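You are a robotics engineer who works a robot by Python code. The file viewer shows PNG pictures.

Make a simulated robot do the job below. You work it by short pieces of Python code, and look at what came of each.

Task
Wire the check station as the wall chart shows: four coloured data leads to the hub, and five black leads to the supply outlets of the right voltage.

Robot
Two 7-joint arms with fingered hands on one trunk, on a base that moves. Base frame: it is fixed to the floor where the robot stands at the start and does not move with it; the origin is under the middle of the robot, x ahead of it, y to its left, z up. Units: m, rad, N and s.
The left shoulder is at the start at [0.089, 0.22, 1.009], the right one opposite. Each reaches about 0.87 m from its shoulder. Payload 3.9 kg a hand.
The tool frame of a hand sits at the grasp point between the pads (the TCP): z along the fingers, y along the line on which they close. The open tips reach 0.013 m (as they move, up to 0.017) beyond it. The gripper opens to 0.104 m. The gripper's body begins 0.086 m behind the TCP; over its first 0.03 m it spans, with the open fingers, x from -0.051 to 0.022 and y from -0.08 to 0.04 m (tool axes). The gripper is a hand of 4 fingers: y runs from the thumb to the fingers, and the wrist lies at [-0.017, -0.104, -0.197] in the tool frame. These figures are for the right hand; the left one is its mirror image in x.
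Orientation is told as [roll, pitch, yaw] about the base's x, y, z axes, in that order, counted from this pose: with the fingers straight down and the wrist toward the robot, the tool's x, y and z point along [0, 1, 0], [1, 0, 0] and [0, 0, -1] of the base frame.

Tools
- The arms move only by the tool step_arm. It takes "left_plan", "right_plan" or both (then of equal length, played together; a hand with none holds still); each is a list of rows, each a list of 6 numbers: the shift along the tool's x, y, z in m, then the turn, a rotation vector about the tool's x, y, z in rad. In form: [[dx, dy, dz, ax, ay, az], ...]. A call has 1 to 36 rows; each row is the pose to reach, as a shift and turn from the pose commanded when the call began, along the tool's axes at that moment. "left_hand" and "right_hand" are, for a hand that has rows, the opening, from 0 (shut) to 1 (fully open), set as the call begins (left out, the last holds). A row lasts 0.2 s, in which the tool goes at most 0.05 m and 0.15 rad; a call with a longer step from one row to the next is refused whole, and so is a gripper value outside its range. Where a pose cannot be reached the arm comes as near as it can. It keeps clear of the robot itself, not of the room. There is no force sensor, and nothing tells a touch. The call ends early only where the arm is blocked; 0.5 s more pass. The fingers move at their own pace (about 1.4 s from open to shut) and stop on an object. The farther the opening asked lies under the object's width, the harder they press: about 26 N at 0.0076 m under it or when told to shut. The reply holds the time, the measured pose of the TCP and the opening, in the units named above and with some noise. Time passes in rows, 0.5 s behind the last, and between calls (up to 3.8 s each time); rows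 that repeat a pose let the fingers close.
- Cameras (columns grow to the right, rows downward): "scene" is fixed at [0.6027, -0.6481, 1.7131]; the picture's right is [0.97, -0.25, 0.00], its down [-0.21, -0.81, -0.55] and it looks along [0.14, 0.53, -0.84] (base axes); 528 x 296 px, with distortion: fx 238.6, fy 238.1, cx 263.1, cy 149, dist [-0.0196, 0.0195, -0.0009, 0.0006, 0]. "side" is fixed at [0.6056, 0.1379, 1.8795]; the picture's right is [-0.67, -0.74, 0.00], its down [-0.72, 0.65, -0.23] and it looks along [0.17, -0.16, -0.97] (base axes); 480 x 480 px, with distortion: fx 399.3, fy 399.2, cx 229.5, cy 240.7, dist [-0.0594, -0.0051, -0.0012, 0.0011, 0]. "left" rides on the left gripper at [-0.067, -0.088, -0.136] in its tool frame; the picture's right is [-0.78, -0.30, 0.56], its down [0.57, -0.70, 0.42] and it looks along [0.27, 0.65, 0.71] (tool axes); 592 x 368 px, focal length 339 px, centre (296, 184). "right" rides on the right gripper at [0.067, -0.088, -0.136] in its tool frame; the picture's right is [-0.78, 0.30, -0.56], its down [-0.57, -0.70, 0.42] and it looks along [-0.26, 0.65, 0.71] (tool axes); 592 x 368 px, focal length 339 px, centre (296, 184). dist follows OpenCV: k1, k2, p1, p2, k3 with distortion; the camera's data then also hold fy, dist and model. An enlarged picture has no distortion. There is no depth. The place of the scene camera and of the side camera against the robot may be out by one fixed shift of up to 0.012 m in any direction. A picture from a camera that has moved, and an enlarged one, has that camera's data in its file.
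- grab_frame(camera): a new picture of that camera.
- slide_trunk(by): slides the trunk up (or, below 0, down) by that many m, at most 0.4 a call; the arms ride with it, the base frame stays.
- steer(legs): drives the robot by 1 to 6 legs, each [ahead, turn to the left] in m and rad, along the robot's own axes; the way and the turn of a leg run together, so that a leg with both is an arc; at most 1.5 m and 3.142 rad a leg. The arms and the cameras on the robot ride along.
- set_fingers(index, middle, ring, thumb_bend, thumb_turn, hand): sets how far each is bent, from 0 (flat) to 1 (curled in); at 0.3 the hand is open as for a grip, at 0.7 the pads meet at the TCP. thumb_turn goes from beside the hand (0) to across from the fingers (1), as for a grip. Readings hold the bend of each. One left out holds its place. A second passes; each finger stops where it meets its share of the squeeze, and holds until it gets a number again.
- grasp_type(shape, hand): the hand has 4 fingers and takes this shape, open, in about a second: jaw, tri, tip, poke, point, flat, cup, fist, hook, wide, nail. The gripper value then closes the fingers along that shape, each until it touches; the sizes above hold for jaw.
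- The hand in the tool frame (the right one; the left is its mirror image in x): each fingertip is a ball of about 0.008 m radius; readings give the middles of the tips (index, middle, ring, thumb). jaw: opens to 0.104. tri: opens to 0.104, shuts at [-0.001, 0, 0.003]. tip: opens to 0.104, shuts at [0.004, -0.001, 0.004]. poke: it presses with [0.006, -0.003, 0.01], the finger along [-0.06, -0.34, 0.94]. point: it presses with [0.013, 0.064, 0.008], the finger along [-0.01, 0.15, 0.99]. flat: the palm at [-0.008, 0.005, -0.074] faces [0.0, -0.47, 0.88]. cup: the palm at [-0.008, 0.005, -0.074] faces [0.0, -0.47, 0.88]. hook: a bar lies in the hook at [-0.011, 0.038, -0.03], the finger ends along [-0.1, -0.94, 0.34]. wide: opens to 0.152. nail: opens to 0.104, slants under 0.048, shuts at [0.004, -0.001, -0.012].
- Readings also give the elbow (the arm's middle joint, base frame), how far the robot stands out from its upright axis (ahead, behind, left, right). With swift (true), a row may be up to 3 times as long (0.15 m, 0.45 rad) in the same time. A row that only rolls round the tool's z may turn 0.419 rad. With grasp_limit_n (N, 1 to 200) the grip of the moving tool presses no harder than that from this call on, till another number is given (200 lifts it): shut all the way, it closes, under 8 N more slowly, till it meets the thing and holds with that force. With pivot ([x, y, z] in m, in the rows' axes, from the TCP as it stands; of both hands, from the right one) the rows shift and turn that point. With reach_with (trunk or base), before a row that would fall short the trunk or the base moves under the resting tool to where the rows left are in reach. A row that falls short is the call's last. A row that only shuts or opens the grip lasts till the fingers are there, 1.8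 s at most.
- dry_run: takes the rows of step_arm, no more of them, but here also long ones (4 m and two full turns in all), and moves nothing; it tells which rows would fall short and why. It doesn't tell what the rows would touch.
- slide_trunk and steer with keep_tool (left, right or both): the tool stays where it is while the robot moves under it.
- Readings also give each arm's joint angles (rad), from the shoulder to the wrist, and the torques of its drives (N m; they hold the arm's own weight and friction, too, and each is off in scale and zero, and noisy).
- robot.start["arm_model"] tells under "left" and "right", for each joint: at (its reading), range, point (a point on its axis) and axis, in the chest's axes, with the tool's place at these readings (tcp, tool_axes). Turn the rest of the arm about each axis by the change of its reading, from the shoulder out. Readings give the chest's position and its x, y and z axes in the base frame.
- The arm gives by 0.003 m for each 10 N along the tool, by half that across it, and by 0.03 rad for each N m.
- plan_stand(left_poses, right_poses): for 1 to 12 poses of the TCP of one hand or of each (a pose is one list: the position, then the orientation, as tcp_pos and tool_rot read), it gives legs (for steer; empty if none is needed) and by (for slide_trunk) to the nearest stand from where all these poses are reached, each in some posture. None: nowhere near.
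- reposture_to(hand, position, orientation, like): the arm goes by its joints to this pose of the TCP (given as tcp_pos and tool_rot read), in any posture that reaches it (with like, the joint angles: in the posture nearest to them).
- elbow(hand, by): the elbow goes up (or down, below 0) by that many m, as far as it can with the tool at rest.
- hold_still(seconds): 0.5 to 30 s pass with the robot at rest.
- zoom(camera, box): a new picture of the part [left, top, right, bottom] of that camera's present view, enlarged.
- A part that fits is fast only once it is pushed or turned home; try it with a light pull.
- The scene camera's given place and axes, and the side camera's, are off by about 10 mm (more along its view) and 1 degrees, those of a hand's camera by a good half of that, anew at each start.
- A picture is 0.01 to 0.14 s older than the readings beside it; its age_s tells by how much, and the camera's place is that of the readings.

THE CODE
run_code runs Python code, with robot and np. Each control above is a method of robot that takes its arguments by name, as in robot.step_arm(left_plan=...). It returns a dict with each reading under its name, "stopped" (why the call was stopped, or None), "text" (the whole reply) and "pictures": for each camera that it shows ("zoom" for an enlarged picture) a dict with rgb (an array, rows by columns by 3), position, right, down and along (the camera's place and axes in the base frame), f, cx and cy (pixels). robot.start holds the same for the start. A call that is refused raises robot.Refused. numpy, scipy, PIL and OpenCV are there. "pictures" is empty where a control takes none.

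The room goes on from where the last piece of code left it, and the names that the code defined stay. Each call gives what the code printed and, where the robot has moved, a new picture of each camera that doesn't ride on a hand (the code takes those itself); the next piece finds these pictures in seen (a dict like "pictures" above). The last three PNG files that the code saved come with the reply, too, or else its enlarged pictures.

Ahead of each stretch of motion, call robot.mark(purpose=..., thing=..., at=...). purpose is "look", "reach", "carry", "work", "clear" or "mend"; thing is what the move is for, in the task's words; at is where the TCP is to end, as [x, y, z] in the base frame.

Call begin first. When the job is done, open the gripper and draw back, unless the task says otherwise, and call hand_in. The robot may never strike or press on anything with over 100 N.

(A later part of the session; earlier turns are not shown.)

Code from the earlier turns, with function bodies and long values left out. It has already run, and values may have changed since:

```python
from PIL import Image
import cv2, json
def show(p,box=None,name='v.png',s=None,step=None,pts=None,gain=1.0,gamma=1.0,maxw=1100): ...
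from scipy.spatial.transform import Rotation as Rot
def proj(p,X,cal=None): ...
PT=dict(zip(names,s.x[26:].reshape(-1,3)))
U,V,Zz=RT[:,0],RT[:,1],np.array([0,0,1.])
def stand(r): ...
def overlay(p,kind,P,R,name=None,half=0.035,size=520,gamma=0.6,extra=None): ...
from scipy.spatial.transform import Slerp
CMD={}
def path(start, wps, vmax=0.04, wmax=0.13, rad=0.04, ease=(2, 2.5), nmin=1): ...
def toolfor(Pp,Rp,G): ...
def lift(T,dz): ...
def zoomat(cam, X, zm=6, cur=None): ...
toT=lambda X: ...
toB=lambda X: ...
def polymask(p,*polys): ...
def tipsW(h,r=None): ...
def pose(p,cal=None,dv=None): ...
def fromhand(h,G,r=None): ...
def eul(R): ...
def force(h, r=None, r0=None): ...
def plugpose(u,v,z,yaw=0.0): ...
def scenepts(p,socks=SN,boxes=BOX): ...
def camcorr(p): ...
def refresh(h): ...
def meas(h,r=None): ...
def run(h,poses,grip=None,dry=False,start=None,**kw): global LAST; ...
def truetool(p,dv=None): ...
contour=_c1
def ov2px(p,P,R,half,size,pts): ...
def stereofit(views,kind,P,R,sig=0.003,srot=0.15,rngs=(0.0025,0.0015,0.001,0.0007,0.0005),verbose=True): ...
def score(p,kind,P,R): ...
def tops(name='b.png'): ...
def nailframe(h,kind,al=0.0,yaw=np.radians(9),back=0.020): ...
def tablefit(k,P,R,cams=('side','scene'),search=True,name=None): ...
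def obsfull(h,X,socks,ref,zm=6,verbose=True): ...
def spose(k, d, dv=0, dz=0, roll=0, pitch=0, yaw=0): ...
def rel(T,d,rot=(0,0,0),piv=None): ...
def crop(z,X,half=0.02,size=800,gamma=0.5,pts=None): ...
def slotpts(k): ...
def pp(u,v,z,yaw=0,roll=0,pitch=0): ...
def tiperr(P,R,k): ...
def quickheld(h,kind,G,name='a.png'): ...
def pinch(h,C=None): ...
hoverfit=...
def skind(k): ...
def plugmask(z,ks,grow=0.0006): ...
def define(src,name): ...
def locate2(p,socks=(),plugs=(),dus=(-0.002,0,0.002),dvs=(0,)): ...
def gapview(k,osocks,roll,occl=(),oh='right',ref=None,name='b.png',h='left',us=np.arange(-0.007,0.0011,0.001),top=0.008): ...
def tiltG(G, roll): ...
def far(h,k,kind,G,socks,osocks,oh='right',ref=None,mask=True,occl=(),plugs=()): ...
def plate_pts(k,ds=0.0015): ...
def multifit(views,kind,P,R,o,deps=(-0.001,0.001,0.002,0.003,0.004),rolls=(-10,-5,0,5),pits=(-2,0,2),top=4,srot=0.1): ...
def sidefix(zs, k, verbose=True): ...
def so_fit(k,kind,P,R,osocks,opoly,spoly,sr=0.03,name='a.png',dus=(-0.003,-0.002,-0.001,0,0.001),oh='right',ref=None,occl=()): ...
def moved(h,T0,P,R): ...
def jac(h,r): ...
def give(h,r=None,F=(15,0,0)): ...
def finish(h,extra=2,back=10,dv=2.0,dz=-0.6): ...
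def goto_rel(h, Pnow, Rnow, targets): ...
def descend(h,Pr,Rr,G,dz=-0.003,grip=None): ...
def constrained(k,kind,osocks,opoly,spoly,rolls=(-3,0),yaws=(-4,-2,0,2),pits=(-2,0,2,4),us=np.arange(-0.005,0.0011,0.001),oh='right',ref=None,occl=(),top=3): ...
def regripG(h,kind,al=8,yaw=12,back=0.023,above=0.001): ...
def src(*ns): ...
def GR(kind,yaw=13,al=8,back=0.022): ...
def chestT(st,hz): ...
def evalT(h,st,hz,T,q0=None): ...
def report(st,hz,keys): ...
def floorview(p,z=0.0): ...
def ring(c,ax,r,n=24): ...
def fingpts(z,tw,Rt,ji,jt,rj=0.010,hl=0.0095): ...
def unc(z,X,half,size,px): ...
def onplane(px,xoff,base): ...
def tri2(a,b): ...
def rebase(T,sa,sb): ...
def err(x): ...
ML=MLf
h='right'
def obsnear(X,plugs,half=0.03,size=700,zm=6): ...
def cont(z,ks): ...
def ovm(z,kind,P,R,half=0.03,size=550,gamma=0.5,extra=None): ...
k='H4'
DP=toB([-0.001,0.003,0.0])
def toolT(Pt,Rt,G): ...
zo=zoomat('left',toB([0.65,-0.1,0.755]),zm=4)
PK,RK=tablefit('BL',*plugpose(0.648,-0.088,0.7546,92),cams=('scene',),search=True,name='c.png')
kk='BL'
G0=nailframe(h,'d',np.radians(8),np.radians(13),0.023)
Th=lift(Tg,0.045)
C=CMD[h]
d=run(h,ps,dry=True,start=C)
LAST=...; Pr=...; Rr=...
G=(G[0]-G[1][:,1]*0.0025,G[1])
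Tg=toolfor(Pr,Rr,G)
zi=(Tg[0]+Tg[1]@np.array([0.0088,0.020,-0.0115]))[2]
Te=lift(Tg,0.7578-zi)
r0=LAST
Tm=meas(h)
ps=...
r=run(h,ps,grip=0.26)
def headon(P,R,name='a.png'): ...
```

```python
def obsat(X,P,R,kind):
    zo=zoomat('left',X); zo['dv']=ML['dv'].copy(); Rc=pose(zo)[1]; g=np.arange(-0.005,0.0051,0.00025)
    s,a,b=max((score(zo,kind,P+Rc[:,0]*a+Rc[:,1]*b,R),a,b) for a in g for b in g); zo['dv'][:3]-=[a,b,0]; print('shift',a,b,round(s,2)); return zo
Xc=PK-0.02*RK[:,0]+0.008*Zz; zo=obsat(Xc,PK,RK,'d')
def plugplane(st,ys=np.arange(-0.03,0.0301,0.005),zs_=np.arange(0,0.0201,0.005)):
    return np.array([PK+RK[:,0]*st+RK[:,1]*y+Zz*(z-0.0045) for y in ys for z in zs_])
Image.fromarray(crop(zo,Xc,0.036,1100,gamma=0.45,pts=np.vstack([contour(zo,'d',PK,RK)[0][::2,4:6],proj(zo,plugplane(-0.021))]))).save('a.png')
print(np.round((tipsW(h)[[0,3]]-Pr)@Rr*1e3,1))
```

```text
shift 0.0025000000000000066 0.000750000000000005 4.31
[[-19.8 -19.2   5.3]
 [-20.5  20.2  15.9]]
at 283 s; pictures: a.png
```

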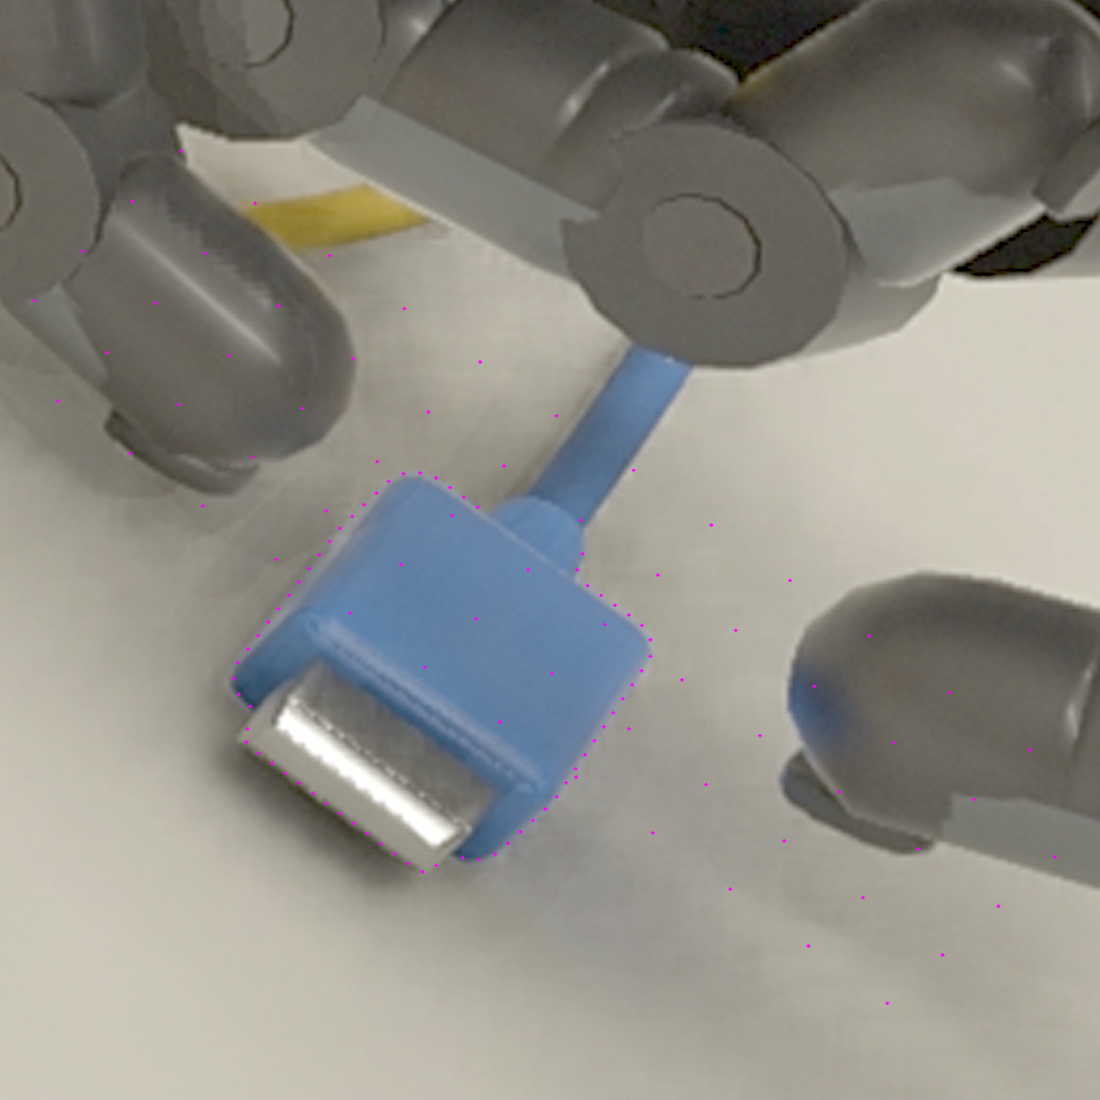

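```python
G=nailframe(h,'d',np.radians(8),np.radians(13),0.023); C=CMD[h]; Tm=meas(h)
Tg=toolfor(Pr,Rr,G); ti=np.array(LAST[h+'_fingertips']); zi=(Tg[0]+Tg[1]@ti[0])[2]; zt=(Tg[0]+Tg[1]@ti[3])[2]; print(zi,zt)
Te=lift(Tg,0.7588-(zi+zt)/2); print(np.round((Te[0]+ti[[0,3]]@Te[1].T-Pr)@Rr*1e3,1))
Te=(Te[0]-Rr[:,1]*(((Te[0]+ti[[0,3]]@Te[1].T-Pr)@Rr)[:,1].mean()-0.0005),Te[1])
r0=LAST; ps=path(Tm,[Te],wmax=0.09,ease=(1,1.5)); ps=[lift(p_,0.001*(i<len(ps)-1)) for i,p_ in enumerate(ps)]
r=run(h,ps); print(' F',force(h,r,r0),'tips',toT(tipsW(h)[[0,3]]))
zo=obsat(Xc,PK,RK,'d')
Image.fromarray(crop(zo,Xc,0.036,900,gamma=0.45,pts=np.vstack([contour(zo,'d',PK,RK)[0][::2,4:6],proj(zo,plugplane(-0.022))]))).save('a.png')
print(np.round((tipsW(h)[[0,3]]-Pr)@Rr*1e3,1))
```

```text
0.7593427839086824 0.7616709318689453
[[-21.9 -21.3   3. ]
 [-22.6  19.4   5.4]]
[right] rows 4 stopped None t 284.6 err(uvz) mm [-0.2  0.6 -0.7] rot mrad [ 3. -2.  0.] w 0.0274 q [-0.81  0.21  0.05  2.19  0.04 -0.82  0.64]
 F [-4.4  0.8  0.8] tips [[ 0.6747 -0.1084  0.757 ]
 [ 0.6312 -0.1092  0.7582]]
shift 0.0022500000000000063 0.000750000000000005 3.9
[[-22.  -20.9   2.4]
 [-21.5  22.6   3.6]]
at 285 s; pictures: scene, side, a.png
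```

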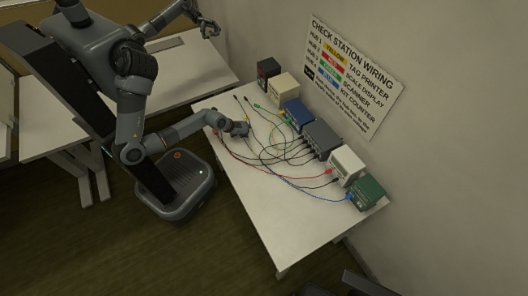

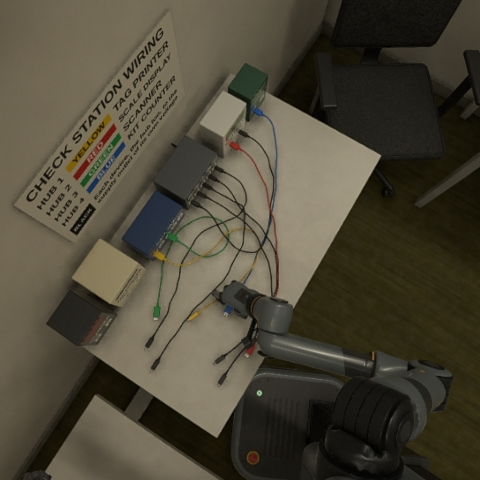

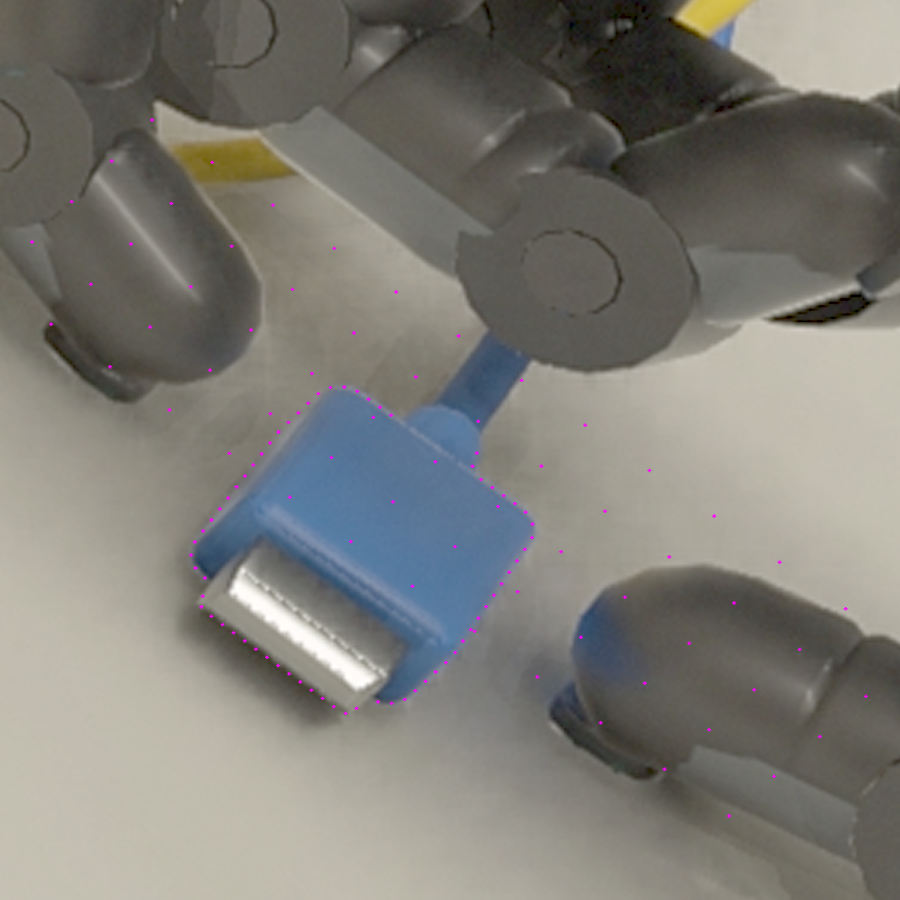

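```python
C=CMD[h]; r=run(h,[C],grip=0,start=C,grasp_limit_n=5); print(LAST['right_fingertips'])
zo=zoomat('left',Xc); zo['dv']=ML['dv'].copy(); im1=crop(zo,Xc,0.03,600,gamma=0.45)
robot.mark(purpose='carry',thing='blue data lead to hub port 4',at=[float(x) for x in toolfor(*spose('H4',0.013),G)[0]])
run(h,[lift(C,d) for d in (0.004,0.011,0.019,0.027,0.034)],start=C); print(LAST['right_fingertips'])
G1=quickheld(h,'d',G,name=None)
define('''def headfit(h,kind,G1,name='a.png',im1=None):
    P,R=fromhand(h,G1); zp=zoomat(h,P-0.01*R[:,0],zm=5); fingermask(zp,h)
    zo=zoomat('left',P-0.01*R[:,0]); zo['dv']=ML['dv'].copy(); Rc=pose(zo)[1]; g=np.arange(-0.005,0.0051,0.0005)
    s,a,b,ro=max((score(zo,kind,P+Rc[:,0]*a+Rc[:,1]*b,R@Rot.from_euler('x',ro,degrees=True).as_matrix()),a,b,ro) for a in g for b in g for ro in(-5,0,5))
    zo['dv'][:3]-=[a,b,0]; handmask(zo,h,grow=0.001)
    Ps,Rs=stereofit([zp,zo],kind,P,R@Rot.from_euler('x',ro,degrees=True).as_matrix(),srot=0.1,rngs=(0.001,0.0007,0.0005))
    ims=[ovm(zp,kind,Ps,Rs,0.028,size=600),overlay(zo,kind,Ps,Rs,half=0.03,size=600,gamma=0.45)]
    Image.fromarray(np.hstack(ims)).save(name)
    G=inhand(h,Ps,Rs); print(' G',G[0],'tips in plug frame',np.round((tipsW(h)[[0,3]]-Ps)@Rs*1e3,1).tolist()); return G
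''','headfit')
G=headfit(h,'d',G1); Image.fromarray(im1).save('b.png')
for d_ in(0.013,0.009,0.005,0.0): print(d_,room(h,toolfor(*spose(k,d_),G),plugs=['H3']),room(h,toolfor(*spose(k,d_,roll=4,pitch=4),G),plugs=['H3']))
```

```text
[right] rows 1 stopped None t 285.5 err(uvz) mm [-0.3  0.4 -0.7] rot mrad [ 3. -2.  0.] w 0.0140 q [-0.81  0.21  0.05  2.19  0.04 -0.82  0.64]
[[0.0079, 0.0125, -0.011], [-0.0109, -0.0028, -0.0459], [-0.0306, -0.0069, -0.0539], [0.0006, -0.0184, -0.0134]]
[right] rows 5 stopped None t 287.0 err(uvz) mm [ 1.2 -0.1 -0.9] rot mrad [ 4. -1.  1.] w 0.0116 q [-0.84  0.23  0.07  2.3   0.07 -0.9   0.65]
[[0.0077, 0.0114, -0.0118], [-0.0105, -0.0029, -0.0555], [-0.0297, -0.0059, -0.0615], [0.001, -0.0163, -0.0131]]
 plug true [ 0.6525 -0.0874  0.7873] [ 0.5 -0.2 92.9] n 159 / 237 inl 0.94 sd [ 0.3  0.1  0.5 28.9  9.8  5.6] | shift in hand [-0.1  0.4  1.2] [0.6 0.  1.2] | read->true [0. 0. 0.]
[ 0.0251 -0.0069 -0.0053]
 stereo [ 0.6526 -0.0874  0.7872] [ 0.3 -0.8 93.2] tip [ 0.6521 -0.0784  0.7873] n 232 inl 0.88 sd [ 0.   0.   0.1 15.   4.3  2.9]
 G [ 0.0251 -0.0068 -0.0053] tips in plug frame [[-22.0, -13.2, 3.9], [-21.7, 15.3, 4.9]]
0.013 ['H t1.0 20.5', 'H3 t0.6 -3.9'] ['H t1.9 17.8', 'H3 t0.4 -1.6']
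0.009 ['H t1.0 16.5', 'H3 t0.4 -6.5'] ['H t1.9 13.8', 'H3 t0.4 -3.2']
0.005 ['H t1.0 12.5', 'H3 t0.4 -7.0'] ['H t1.9 9.9', 'H3 t0.4 -3.3']
0.0 ['H t1.0 7.5', 'H3 t0.4 -6.9'] ['H t1.9 4.9', 'P i2.0 29.6', 'H3 t0.4 -3.2']
at 287 s; pictures: scene, side, a.png, b.png
```

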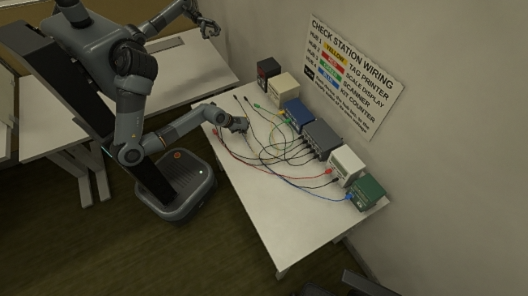

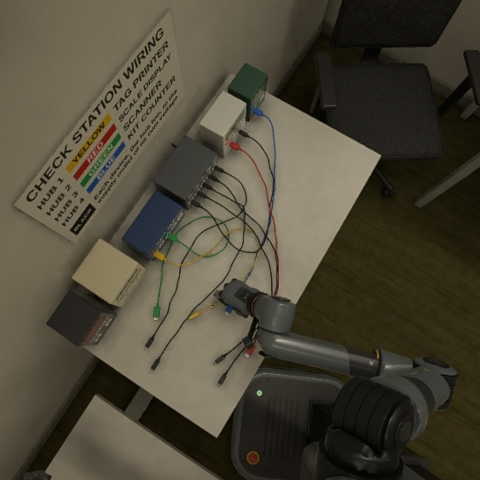

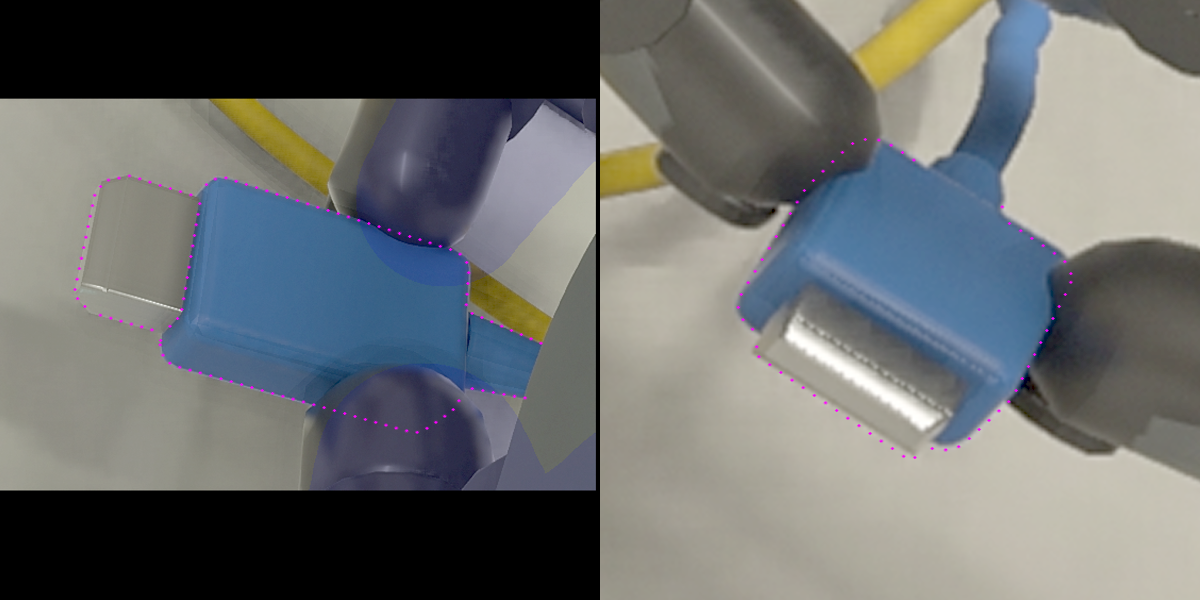

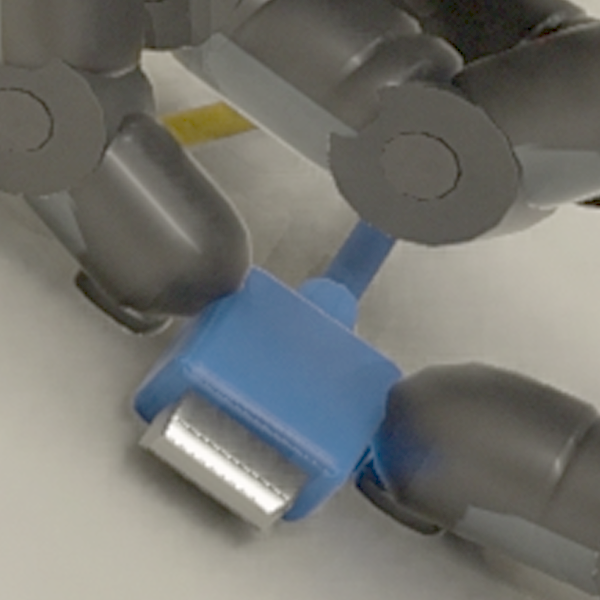

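```python
for ro,pi in((2,8),(2,10),(3,11),(4,9)):
    print(ro,pi)
    for d_ in(0.013,0.009,0.005,0.002): print('  ',d_,room(h,toolfor(*spose(k,d_,roll=ro,pitch=pi),G),plugs=['H3']))
T_=toolT(*spose(k,0.016,roll=3,pitch=10),G); q,e,m,el=evalT('right',np.r_[stand(LAST)[:2],np.degrees(stand(LAST)[2])],1.22,T_); print(np.round(q,2),e)
```

```text
2 8
   0.013 ['H t1.9 14.8', 'H3 t0.4 -1.1']
   0.009 ['H t1.9 10.9', 'H3 t0.4 -2.3']
   0.005 ['H t1.9 6.9', 'H3 t0.4 -2.2']
   0.002 ['H t1.9 4.0', 'H3 t0.4 -2.2']
2 10
   0.013 ['H t1.9 13.4', 'H3 t0.4 -0.4']
   0.009 ['H t1.9 9.4', 'H3 t0.4 -1.3']
   0.005 ['H t1.9 5.5', 'H3 t0.3 -1.3']
   0.002 ['H t1.9 2.6', 'P i2.4 28.9', 'H3 t0.3 -1.2']
3 11
   0.013 ['H t1.9 12.6', 'H3 t0.4 0.3']
   0.009 ['H t1.9 8.7', 'H3 t0.3 -0.5']
   0.005 ['H t1.9 4.8', 'P i2.4 29.7', 'H3 t0.3 -0.4']
   0.002 ['H t1.9 2.0', 'P i2.4 27.7', 'H3 t0.3 -0.4']
4 9
   0.013 ['H t1.9 14.1', 'H3 t0.4 -0.1']
   0.009 ['H t1.9 10.2', 'H3 t0.4 -1.0']
   0.005 ['H t1.9 6.3', 'H3 t0.3 -1.0']
   0.002 ['H t1.7 3.3', 'P i2.4 28.4', 'H3 t0.3 -0.9']
[ 0.24  0.86 -0.28  1.28  0.48 -1.84  2.25] 1.2412670766236366e-16
at 287 s; pictures: none, as the robot has not moved
```

```python
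define('''def fchain(h,shape):
    if shape=='nail': return ((0,[((0.0005,0.001,0),0.0078),((0.0005,0.017,-0.006),0.0108),((0.002,0.027,-0.029),0.013),((0.003,0.02,-0.07),0.013)]),(3,[((0.001,-0.001,0.0005),0.0095),((0.001,-0.0205,-0.006),0.013),((0.001,-0.031,-0.04),0.016),((0,-0.025,-0.085),0.019)]))
    return ((0,[((0.0005,0.001,0),0.0078),((0.001,0.0105,-0.014),0.0108),((0.002,0.018,-0.038),0.013),((0.003,0.014,-0.08),0.013)]),(3,[((0.001,-0.002,0.001),0.0098),((0.001,-0.011,-0.019),0.0135),((0.002,-0.02,-0.0516),0.0165),((0,-0.016,-0.095),0.019)]))
''','fchain')
define('''def fingermask(p,h,r=None,grow=0.0005):
    r=r or LAST; P,R=meas(h,r); t=np.array(r[h+'_fingertips']); X=[];rad=[]; m=np.array([1 if h=='right' else -1,1,1]); q=dict(p); q['dv']=np.zeros(6)
    for i,ch in fchain(h,r[h+'_shape']):
        for (a,ra),(b,rb) in zip(ch[:-1],ch[1:]):
            for s in np.linspace(0,1,10): X.append(P+R@(t[i]+m*(np.array(a)*(1-s)+np.array(b)*s))); rad.append(ra+(rb-ra)*s+grow)
    p['mask']=capmask(q,X,rad)
''','fingermask')
tg=spose(k,0.018,roll=3,pitch=10)
wp=[toolT(*pp(0.69,-0.092,0.805,72),G),toolT(*pp(0.765,-0.135,0.820,38,1,3),G),toolT(*pp(0.835,-0.203,0.814,6,3,8),G),toolT(*spose(k,0.040,dv=-0.001,dz=0.004,roll=3,pitch=10),G),toolT(*tg,G)]
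ps=path(CMD[h],wp,vmax=0.03,wmax=0.12,rad=0.06,ease=(1.5,3))
d=run(h,ps,dry=True,start=CMD[h]); print(len(ps),d['text'][:100])
if d['text'].startswith('every row'):
    run(h,ps,start=CMD[h],grip=0,grasp_limit_n=14); print(LAST['right_fingertips'])
    Pq,Rq=fromhand(h,G); zq=zoomat(h,Pq-0.01*Rq[:,0],zm=4); Image.fromarray(crop(zq,Pq-0.01*Rq[:,0],0.04,600,pts=contour(zq,'d',Pq,Rq)[0][::2,4:6])).save('b.png')
    HUBL=['D_H1','D_H3','K_P12','K_P24','K_P5']
    p,zp,zo,Ps,Rs=both(h,k,'d',Pq+DP,Rq,[],HUBL,['H2','H5','T24'],occl=['H3','H1'],srot=0.1)
```

```text
17 every row is in reach
right fingertips at the last pose, as now bent (base frame): [[0.897, 0.011, 0
[right] rows 17 stopped None t 290.7 err(uvz) mm [-2.7 -2.1 -0.5] rot mrad [5. 8. 2.] w 0.0101 q [ 0.34  0.37  0.35  1.14 -0.34 -1.82  1.81]
[[0.0074, 0.0102, -0.0119], [-0.0116, -0.0025, -0.0572], [-0.0298, -0.0052, -0.0646], [-0.0004, -0.0159, -0.0128]]
 locate2 score 221 dv [ 0.   2.9 -1.1  1.1 -0.1 -1.6] sd at plug [0.16 0.29 0.29] start [1. 1.]
 stereo [ 0.8857 -0.2131  0.7919] [ 7.3 10.2  0.4] tip [ 0.8945 -0.213   0.7903] n 104 inl 1.00 sd [ 0.1  0.1  0.2 20.   6.7  5.1]
 TIP [-10.7  -1.3   0.3]  expected [-11.7  -2.   -0.8]
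at 291 s; pictures: scene, side, b.png, a.png
```

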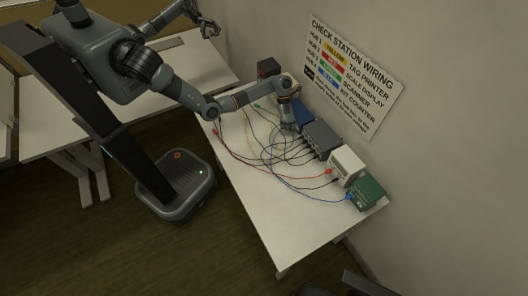

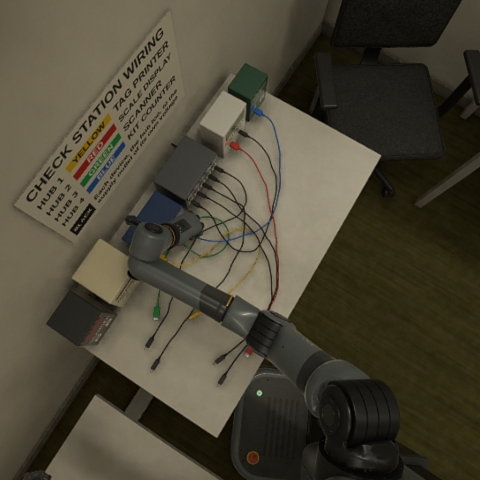

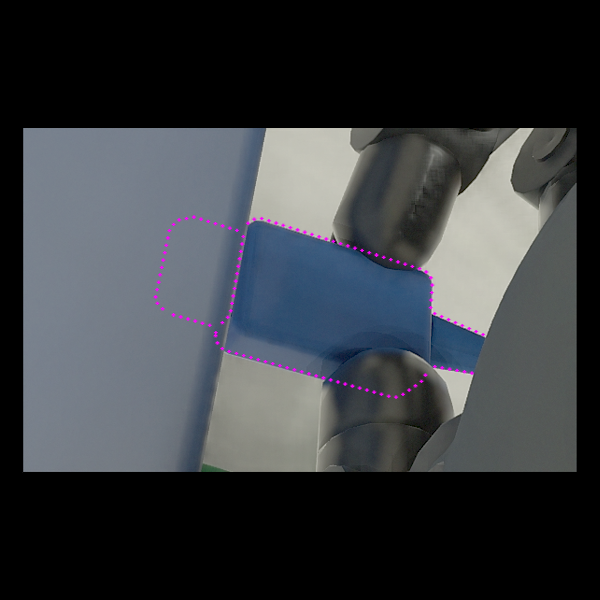

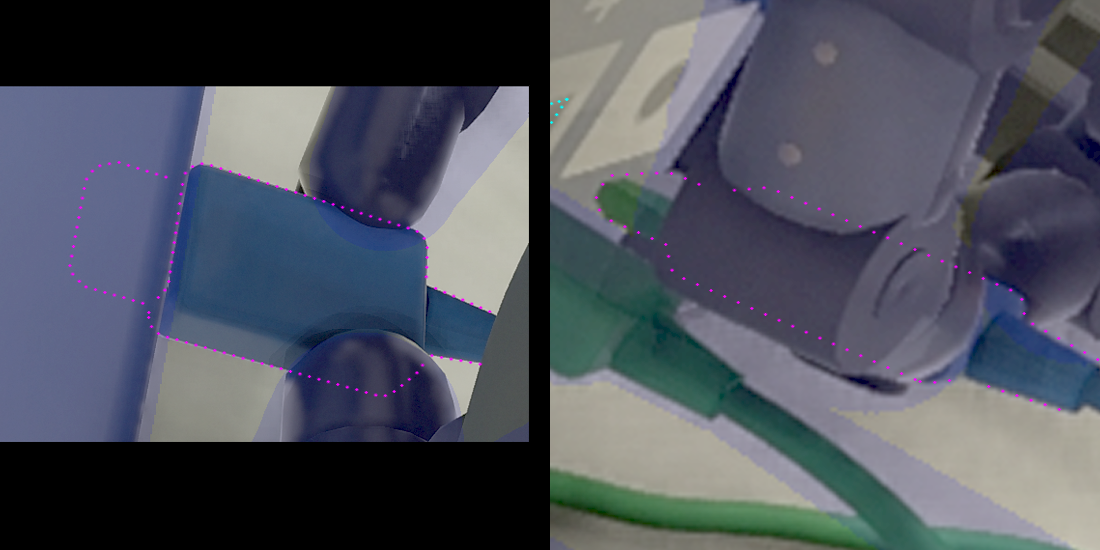

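```python
def landview(p,ks,name):
    X,T,W=scenepts(p,[]); pts=np.vstack([cont(p,ks),proj(p,toB(X))]); pts=pts[np.abs(pts).max(1)<5000]
    I=((p['rgb']/255.)**0.6*255).astype(np.uint8).copy()
    for q in pts: cv2.circle(I,(int(q[0]*16),int(q[1]*16)),16,(255,0,255),-1,cv2.LINE_AA,4)
    Image.fromarray(I).save(name)
landview(p,HUBL,'c.png')
t,Rc=camcorr(p); Pg,Rg=fromhand(h,G); Pg,Rg=t+Rc@Pg,Rc@Rg; print('by hand',tiperr(Pg,Rg,k),eul(Rg))
zo=obsfull('left',(Ps+PT[k])/2,['H2','H5','T24'],ML)
zo.pop('mask',None); plugmask(zo,['H3'],grow=0.0002); polymask(zo,ov2px(zo,Ps,Rs,0.03,550,[(118,215),(128,160),(200,0),(550,0),(550,270),(440,280),(400,385),(330,420),(100,290)]))
P2,R2=stereofit([zp,zo],'d',Pg,Rg,srot=0.03,sig=0.002,rngs=(0.0015,0.001,0.0007,0.0005)); print(tiperr(P2,R2,k))
Image.fromarray(np.hstack([ovm(zp,'d',P2,R2,0.028),ovm(zo,'d',P2,R2,0.03,extra=slotpts(k))])).save('a.png')
zc=zoomat('scene',Ps); zs=zoomat('side',Ps)
Image.fromarray(np.hstack([crop(zo,PT[k]-0.012*U,0.022,600,pts=np.vstack([contour(zo,'d',P2,R2)[0][::2,4:6],proj(zo,slotpts(k))])),overlay(zc,'d',P2,R2,half=0.04,size=600,gamma=0.5)])).save('b.png')
```

```text
by hand [-11.3  -2.2  -1. ] [ 3.3 10.5  0.2]
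 observer shift px [4 1] q 3.03/0.63 n 221 med 0.37
 stereo [ 0.8854 -0.2137  0.7906] [ 3.2 12.  -0.3] tip [ 0.8942 -0.2137  0.7887] n 111 inl 1.00 sd [ 0.1  0.1  0.2 17.9  7.5  4.8]
[-11.1  -1.9  -1.2]
at 291 s; pictures: c.png, a.png, b.png
```

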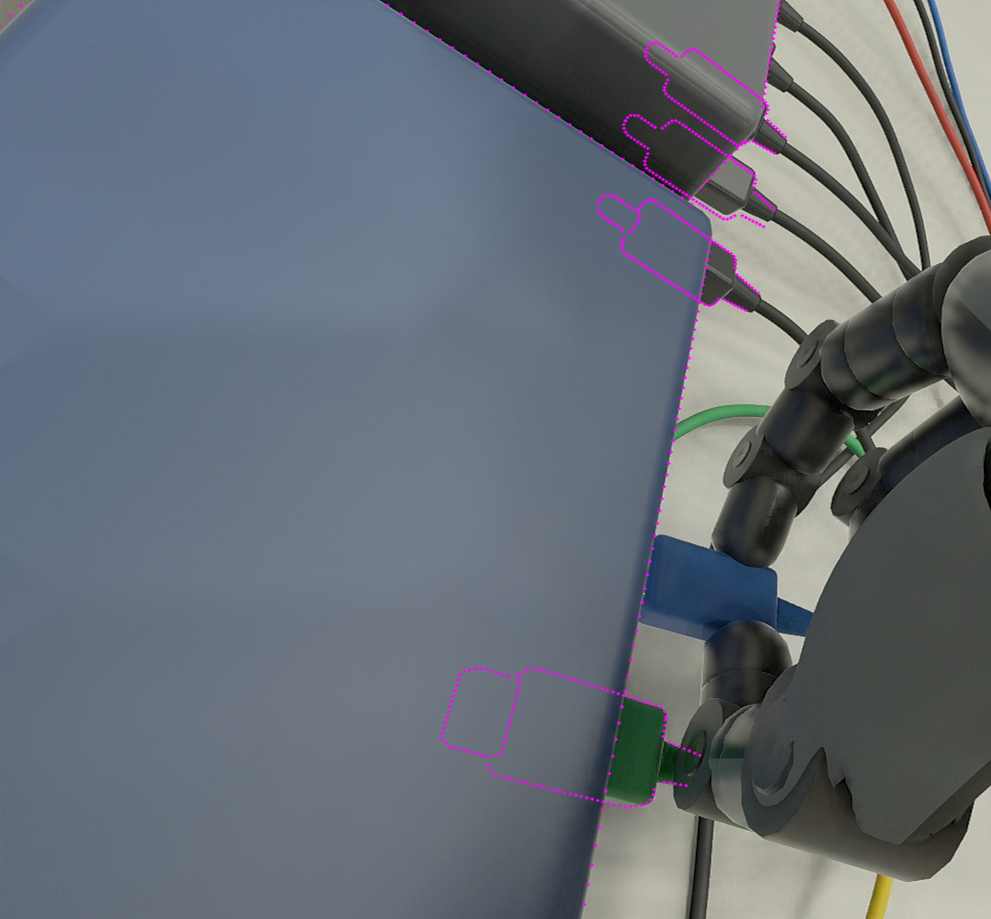

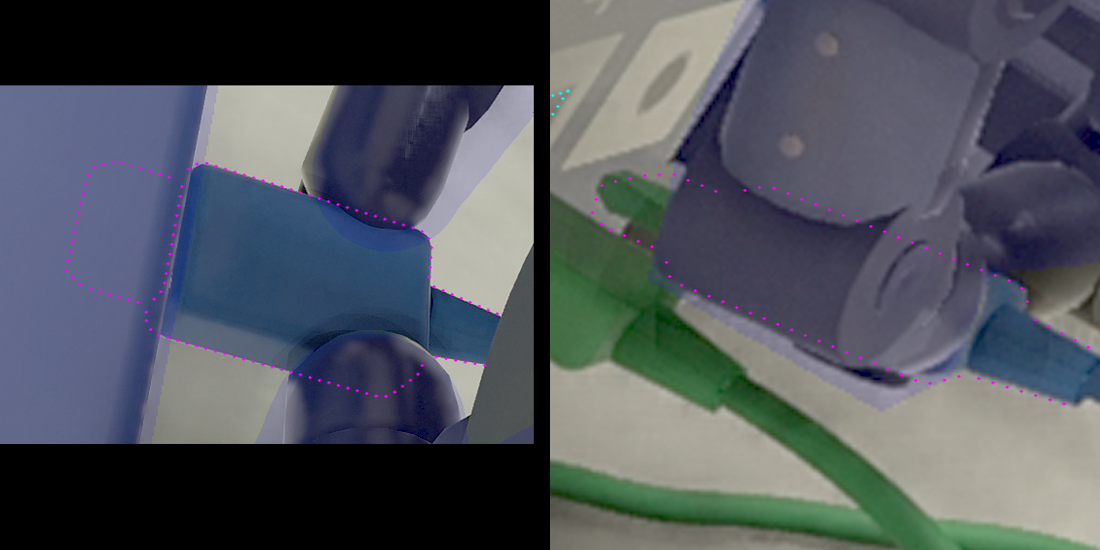

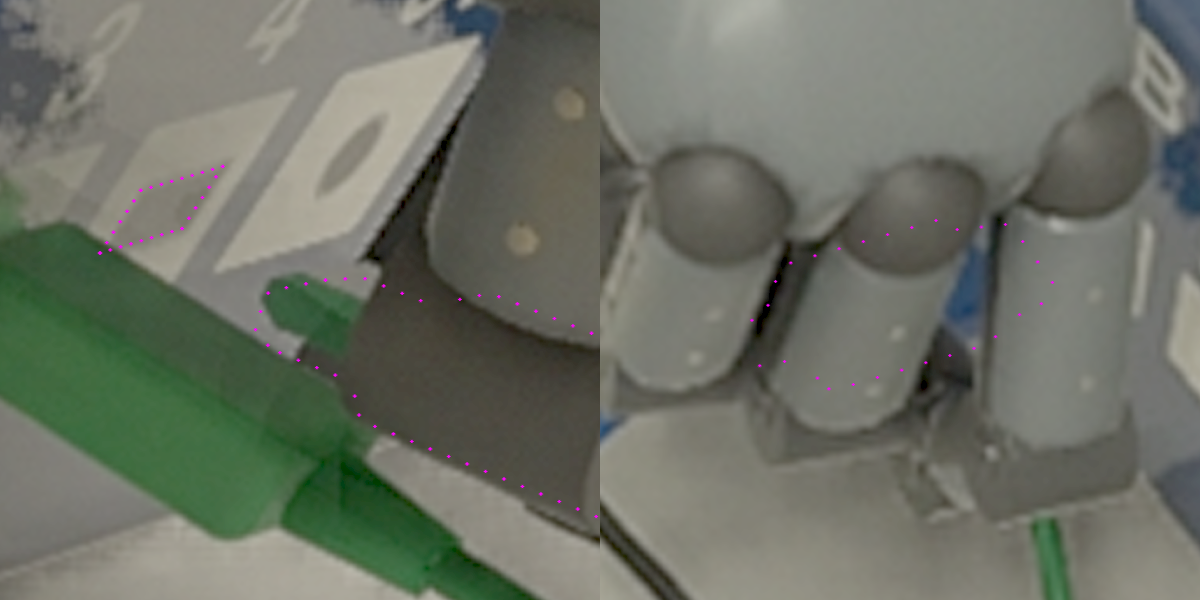

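```python
o=pose(zp)[0]; dr=(o-Pg)/np.linalg.norm(o-Pg)
for e_ in(0.001,0.002,0.003):
    for ro in(0,4):
        Ri=Rg@Rot.from_euler('x',ro,degrees=True).as_matrix()
        P2,R2=stereofit([zp,zo],'d',Pg+dr*e_,Ri,srot=0.04,sig=0.002,rngs=(0.0008,0.0007,0.0005),verbose=False); print(e_,ro,tiperr(P2,R2,k),eul(R2),round(score(zp,'d',P2,R2),2),round(score(zo,'d',P2,R2),2))
Image.fromarray(np.hstack([crop(zo,PT[k]-0.03*U,0.034,700,pts=np.vstack([contour(zo,'d',P2,R2)[0][::2,4:6],proj(zo,slotpts(k))])),overlay(zp,'d',P2,R2,half=0.024,size=700,gamma=0.4)])).save('b.png')
```

```text
0.001 0 [-10.8  -1.4  -0.1] [ 5.2 10.5  0.3] 1.65 1.44
0.001 4 [-10.8  -1.3   0.2] [ 7.1 10.2  0.4] 1.68 1.5
0.002 0 [-10.7  -1.2   0.4] [6.2 9.9 0.6] 1.67 1.46
0.002 4 [-10.7  -1.2   0.4] [7.1 9.9 0.6] 1.67 1.47
0.003 0 [-9.9 -0.9  1. ] [ 8.6 11.4 -0.1] 1.66 0.55
0.003 4 [-10.   -0.9   0.9] [ 9.7 11.5 -0.1] 1.68 0.54
at 291 s; pictures: b.png
```

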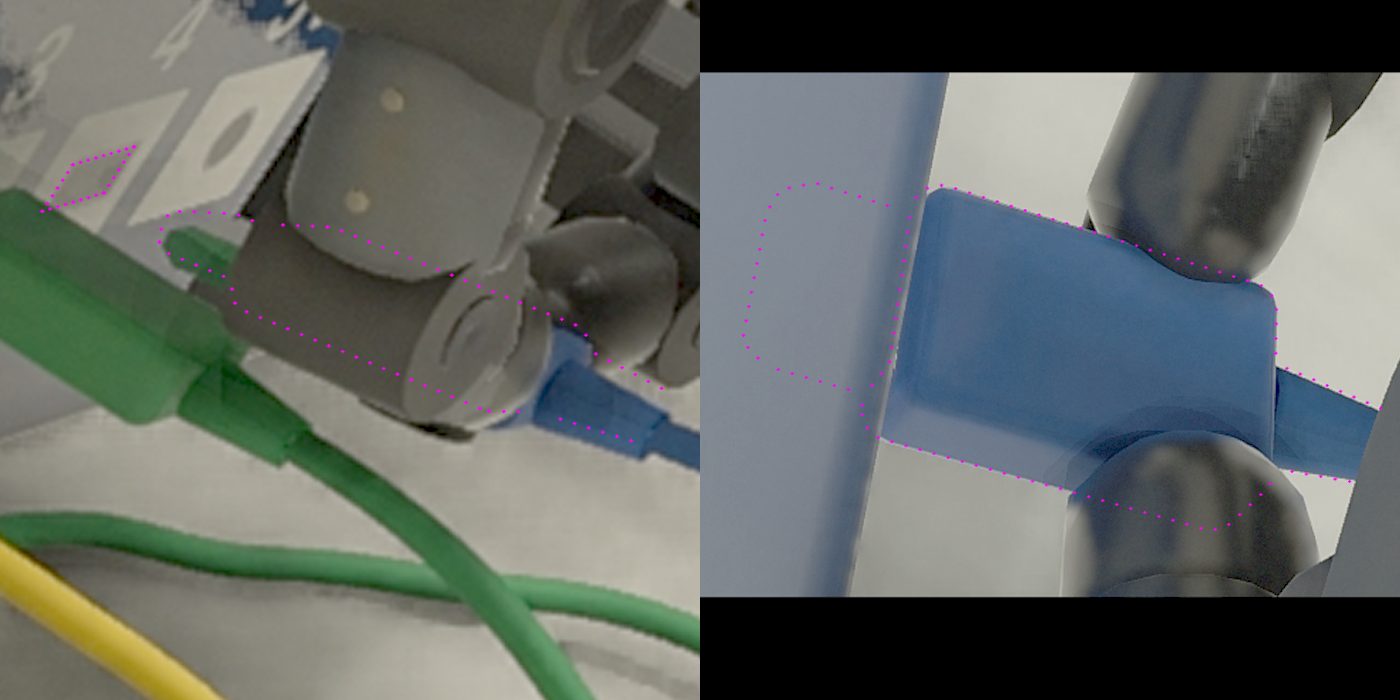

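```python
Ps,Rs=stereofit([zp,zo],'d',Pg+dr*0.001,Rg@Rot.from_euler('x',4,degrees=True).as_matrix(),srot=0.04,sig=0.002,rngs=(0.0008,0.0007,0.0005))
r0=LAST; T0=meas(h); C0=CMD[h]; tipw=Ps+0.009*Rs[:,0]; piv=tipw+(C0[0]-truetool(p)[0])
robot.mark(purpose='work',thing='blue data lead into hub port 4',at=[float(x) for x in rel(C0,[20,1,-3])[0]])
r=run(h,[rel(C0,[a,1.3*f,-0.4*f],(-1.5*f,0,0),piv) for a,f in((2,0.5),(5.5,0.9),(9,1),(12,1),(14.8,1))],start=C0); print(' F',force(h,r,r0))
Pe,Re=moved(h,T0,Ps,Rs); print(tiperr(Pe,Re,k))
p,zp,zo,Ps2,Rs2=both(h,k,'d',*spose(k,0.008,roll=4,pitch=10),[],HUBL,['H2','T24'],occl=['H3','H1'],srot=0.04)
Image.fromarray(crop(zo,PT[k]-0.025*U,0.034,900,gamma=0.45,pts=np.vstack([contour(zo,'d',Ps2,Rs2)[0][::2,4:6],proj(zo,slotpts(k)),cont(zo,['D_H3'])]))).save('b.png')
```

```text
stereo [ 0.8856 -0.2132  0.7917] [ 7.1 10.2  0.4] tip [ 0.8945 -0.2131  0.7901] n 121 inl 1.00 sd [ 0.1  0.1  0.2 16.9  6.2  4.7]
[right] rows 5 stopped None t 292.2 err(uvz) mm [-4.3 -3.8 -0.8] rot mrad [1. 6. 2.] w 0.0101 q [ 0.38  0.39  0.33  1.04 -0.35 -1.79  1.84]
 F [4.3 2.5 1.7]
[ 2.4 -1.7 -0.5]
 locate2 score 153 dv [-0.1  4.4 -2.5 -4.  -1.6  0.1] sd at plug [0.1  0.23 0.19] start [1. 4.]
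 stereo [ 0.8984 -0.2113  0.7916] [ 3.6  8.6 -0.9] tip [ 0.9073 -0.2115  0.7902] n 53 inl 1.00 sd [ 0.3  0.6  0.6 32.5 20.2 19.8]
 TIP [2.  0.3 0.3]  expected [ 1. -0.  0.]
at 292 s; pictures: scene, side, a.png, b.png
```

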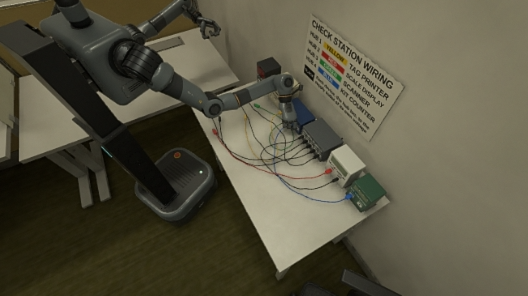

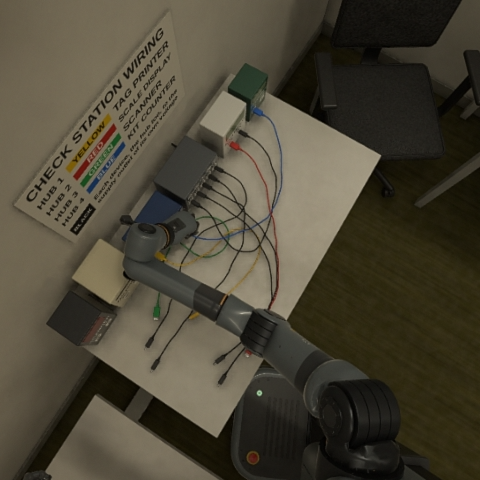

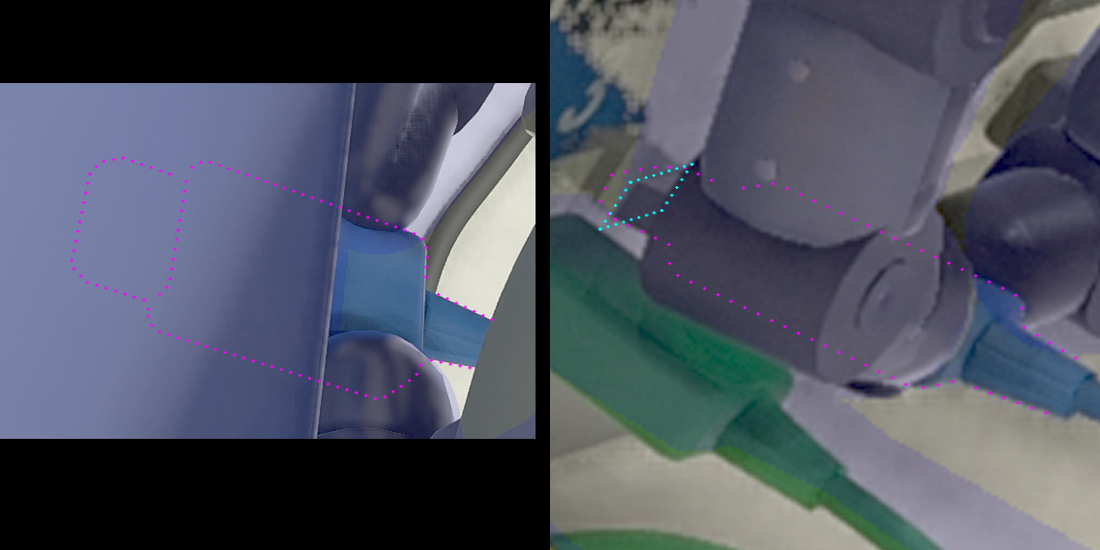

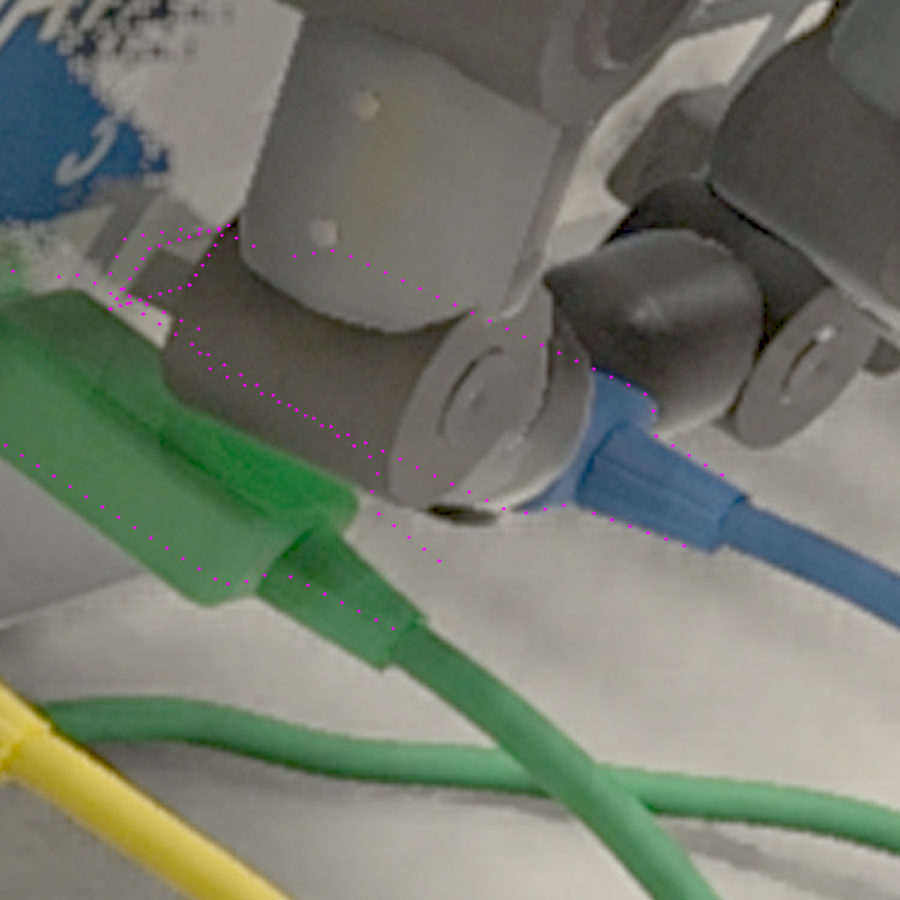

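```python
def hubview(k,nb,P=None,R=None,name='b.png',os_=('H2','T24')):
    zo=obsfull('left',PT[k]-0.02*U,list(os_),ML,verbose=False); pts=[proj(zo,slotpts(k)),cont(zo,nb)]
    if P is not None: pts.append(contour(zo,skind(k),P,R)[0][::2,4:6])
    Image.fromarray(crop(zo,PT[k]-0.025*U,0.036,900,gamma=0.45,pts=np.vstack(pts))).save(name); return zo
C0=CMD[h]; piv=pinch(h)
r=run(h,[rel(C0,[10*f,1.4*f,-1.4*f],(0,-4*f,-3*f),piv) for f in(0.1,0.4,0.75,1)],start=C0,grip=0,grasp_limit_n=26); print(' F',force(h,r,r0),toT(tipsW(h)[[0,3]]),LAST[h+'_fingertips'][0],LAST[h+'_fingertips'][3])
vs,Pn,Rn=inview(h,k,'d',['H2','T24'],HUBL,occl=['H3'],yaws=(-4,0,4),pits=(2,5,8,11),rolls=(0,4),us=np.arange(-0.007,0.0011,0.001))
hubview(k,['D_H3'],Pn,Rn); print(room(h,dP=DP,plugs=['H3']))
```

```text
[right] rows 4 stopped None t 293.5 err(uvz) mm [-8.8 -2.5 -3. ] rot mrad [ 6.  8. -6.] w 0.0090 q [ 0.39  0.38  0.34  1.04 -0.36 -1.76  1.92]
 F [16.9  6.   1. ] [[ 0.8827 -0.2266  0.7941]
 [ 0.8792 -0.1999  0.7966]] [0.0074, 0.0102, -0.0119] [-0.0042, -0.0141, -0.0139]
 locate2 score 161 dv [ 0.4  6.  -3.5 -7.9  0.3 -0.1] sd at plug [0.12 0.3  0.22] start [0. 0.]
  cand [-7.4 -0.3  0.8] [-3.5  5.6  0.6] 33 0.79 score 0.86
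  cand [-6.8 -0.3  0.8] [4.8 5.3 1.1] 36 0.75 score 0.95
  cand [-6.9 -0.1  0.8] [3.6 5.5 0.9] 34 0.82 score 1.07
  cand [-6.3  0.8  0.8] [ 0.7  7.3 -4.8] 34 0.91 score 0.90
['H t1.9 7.3', 'H3 t0.4 -5.2']
at 294 s; pictures: scene, side, a.png, b.png
```

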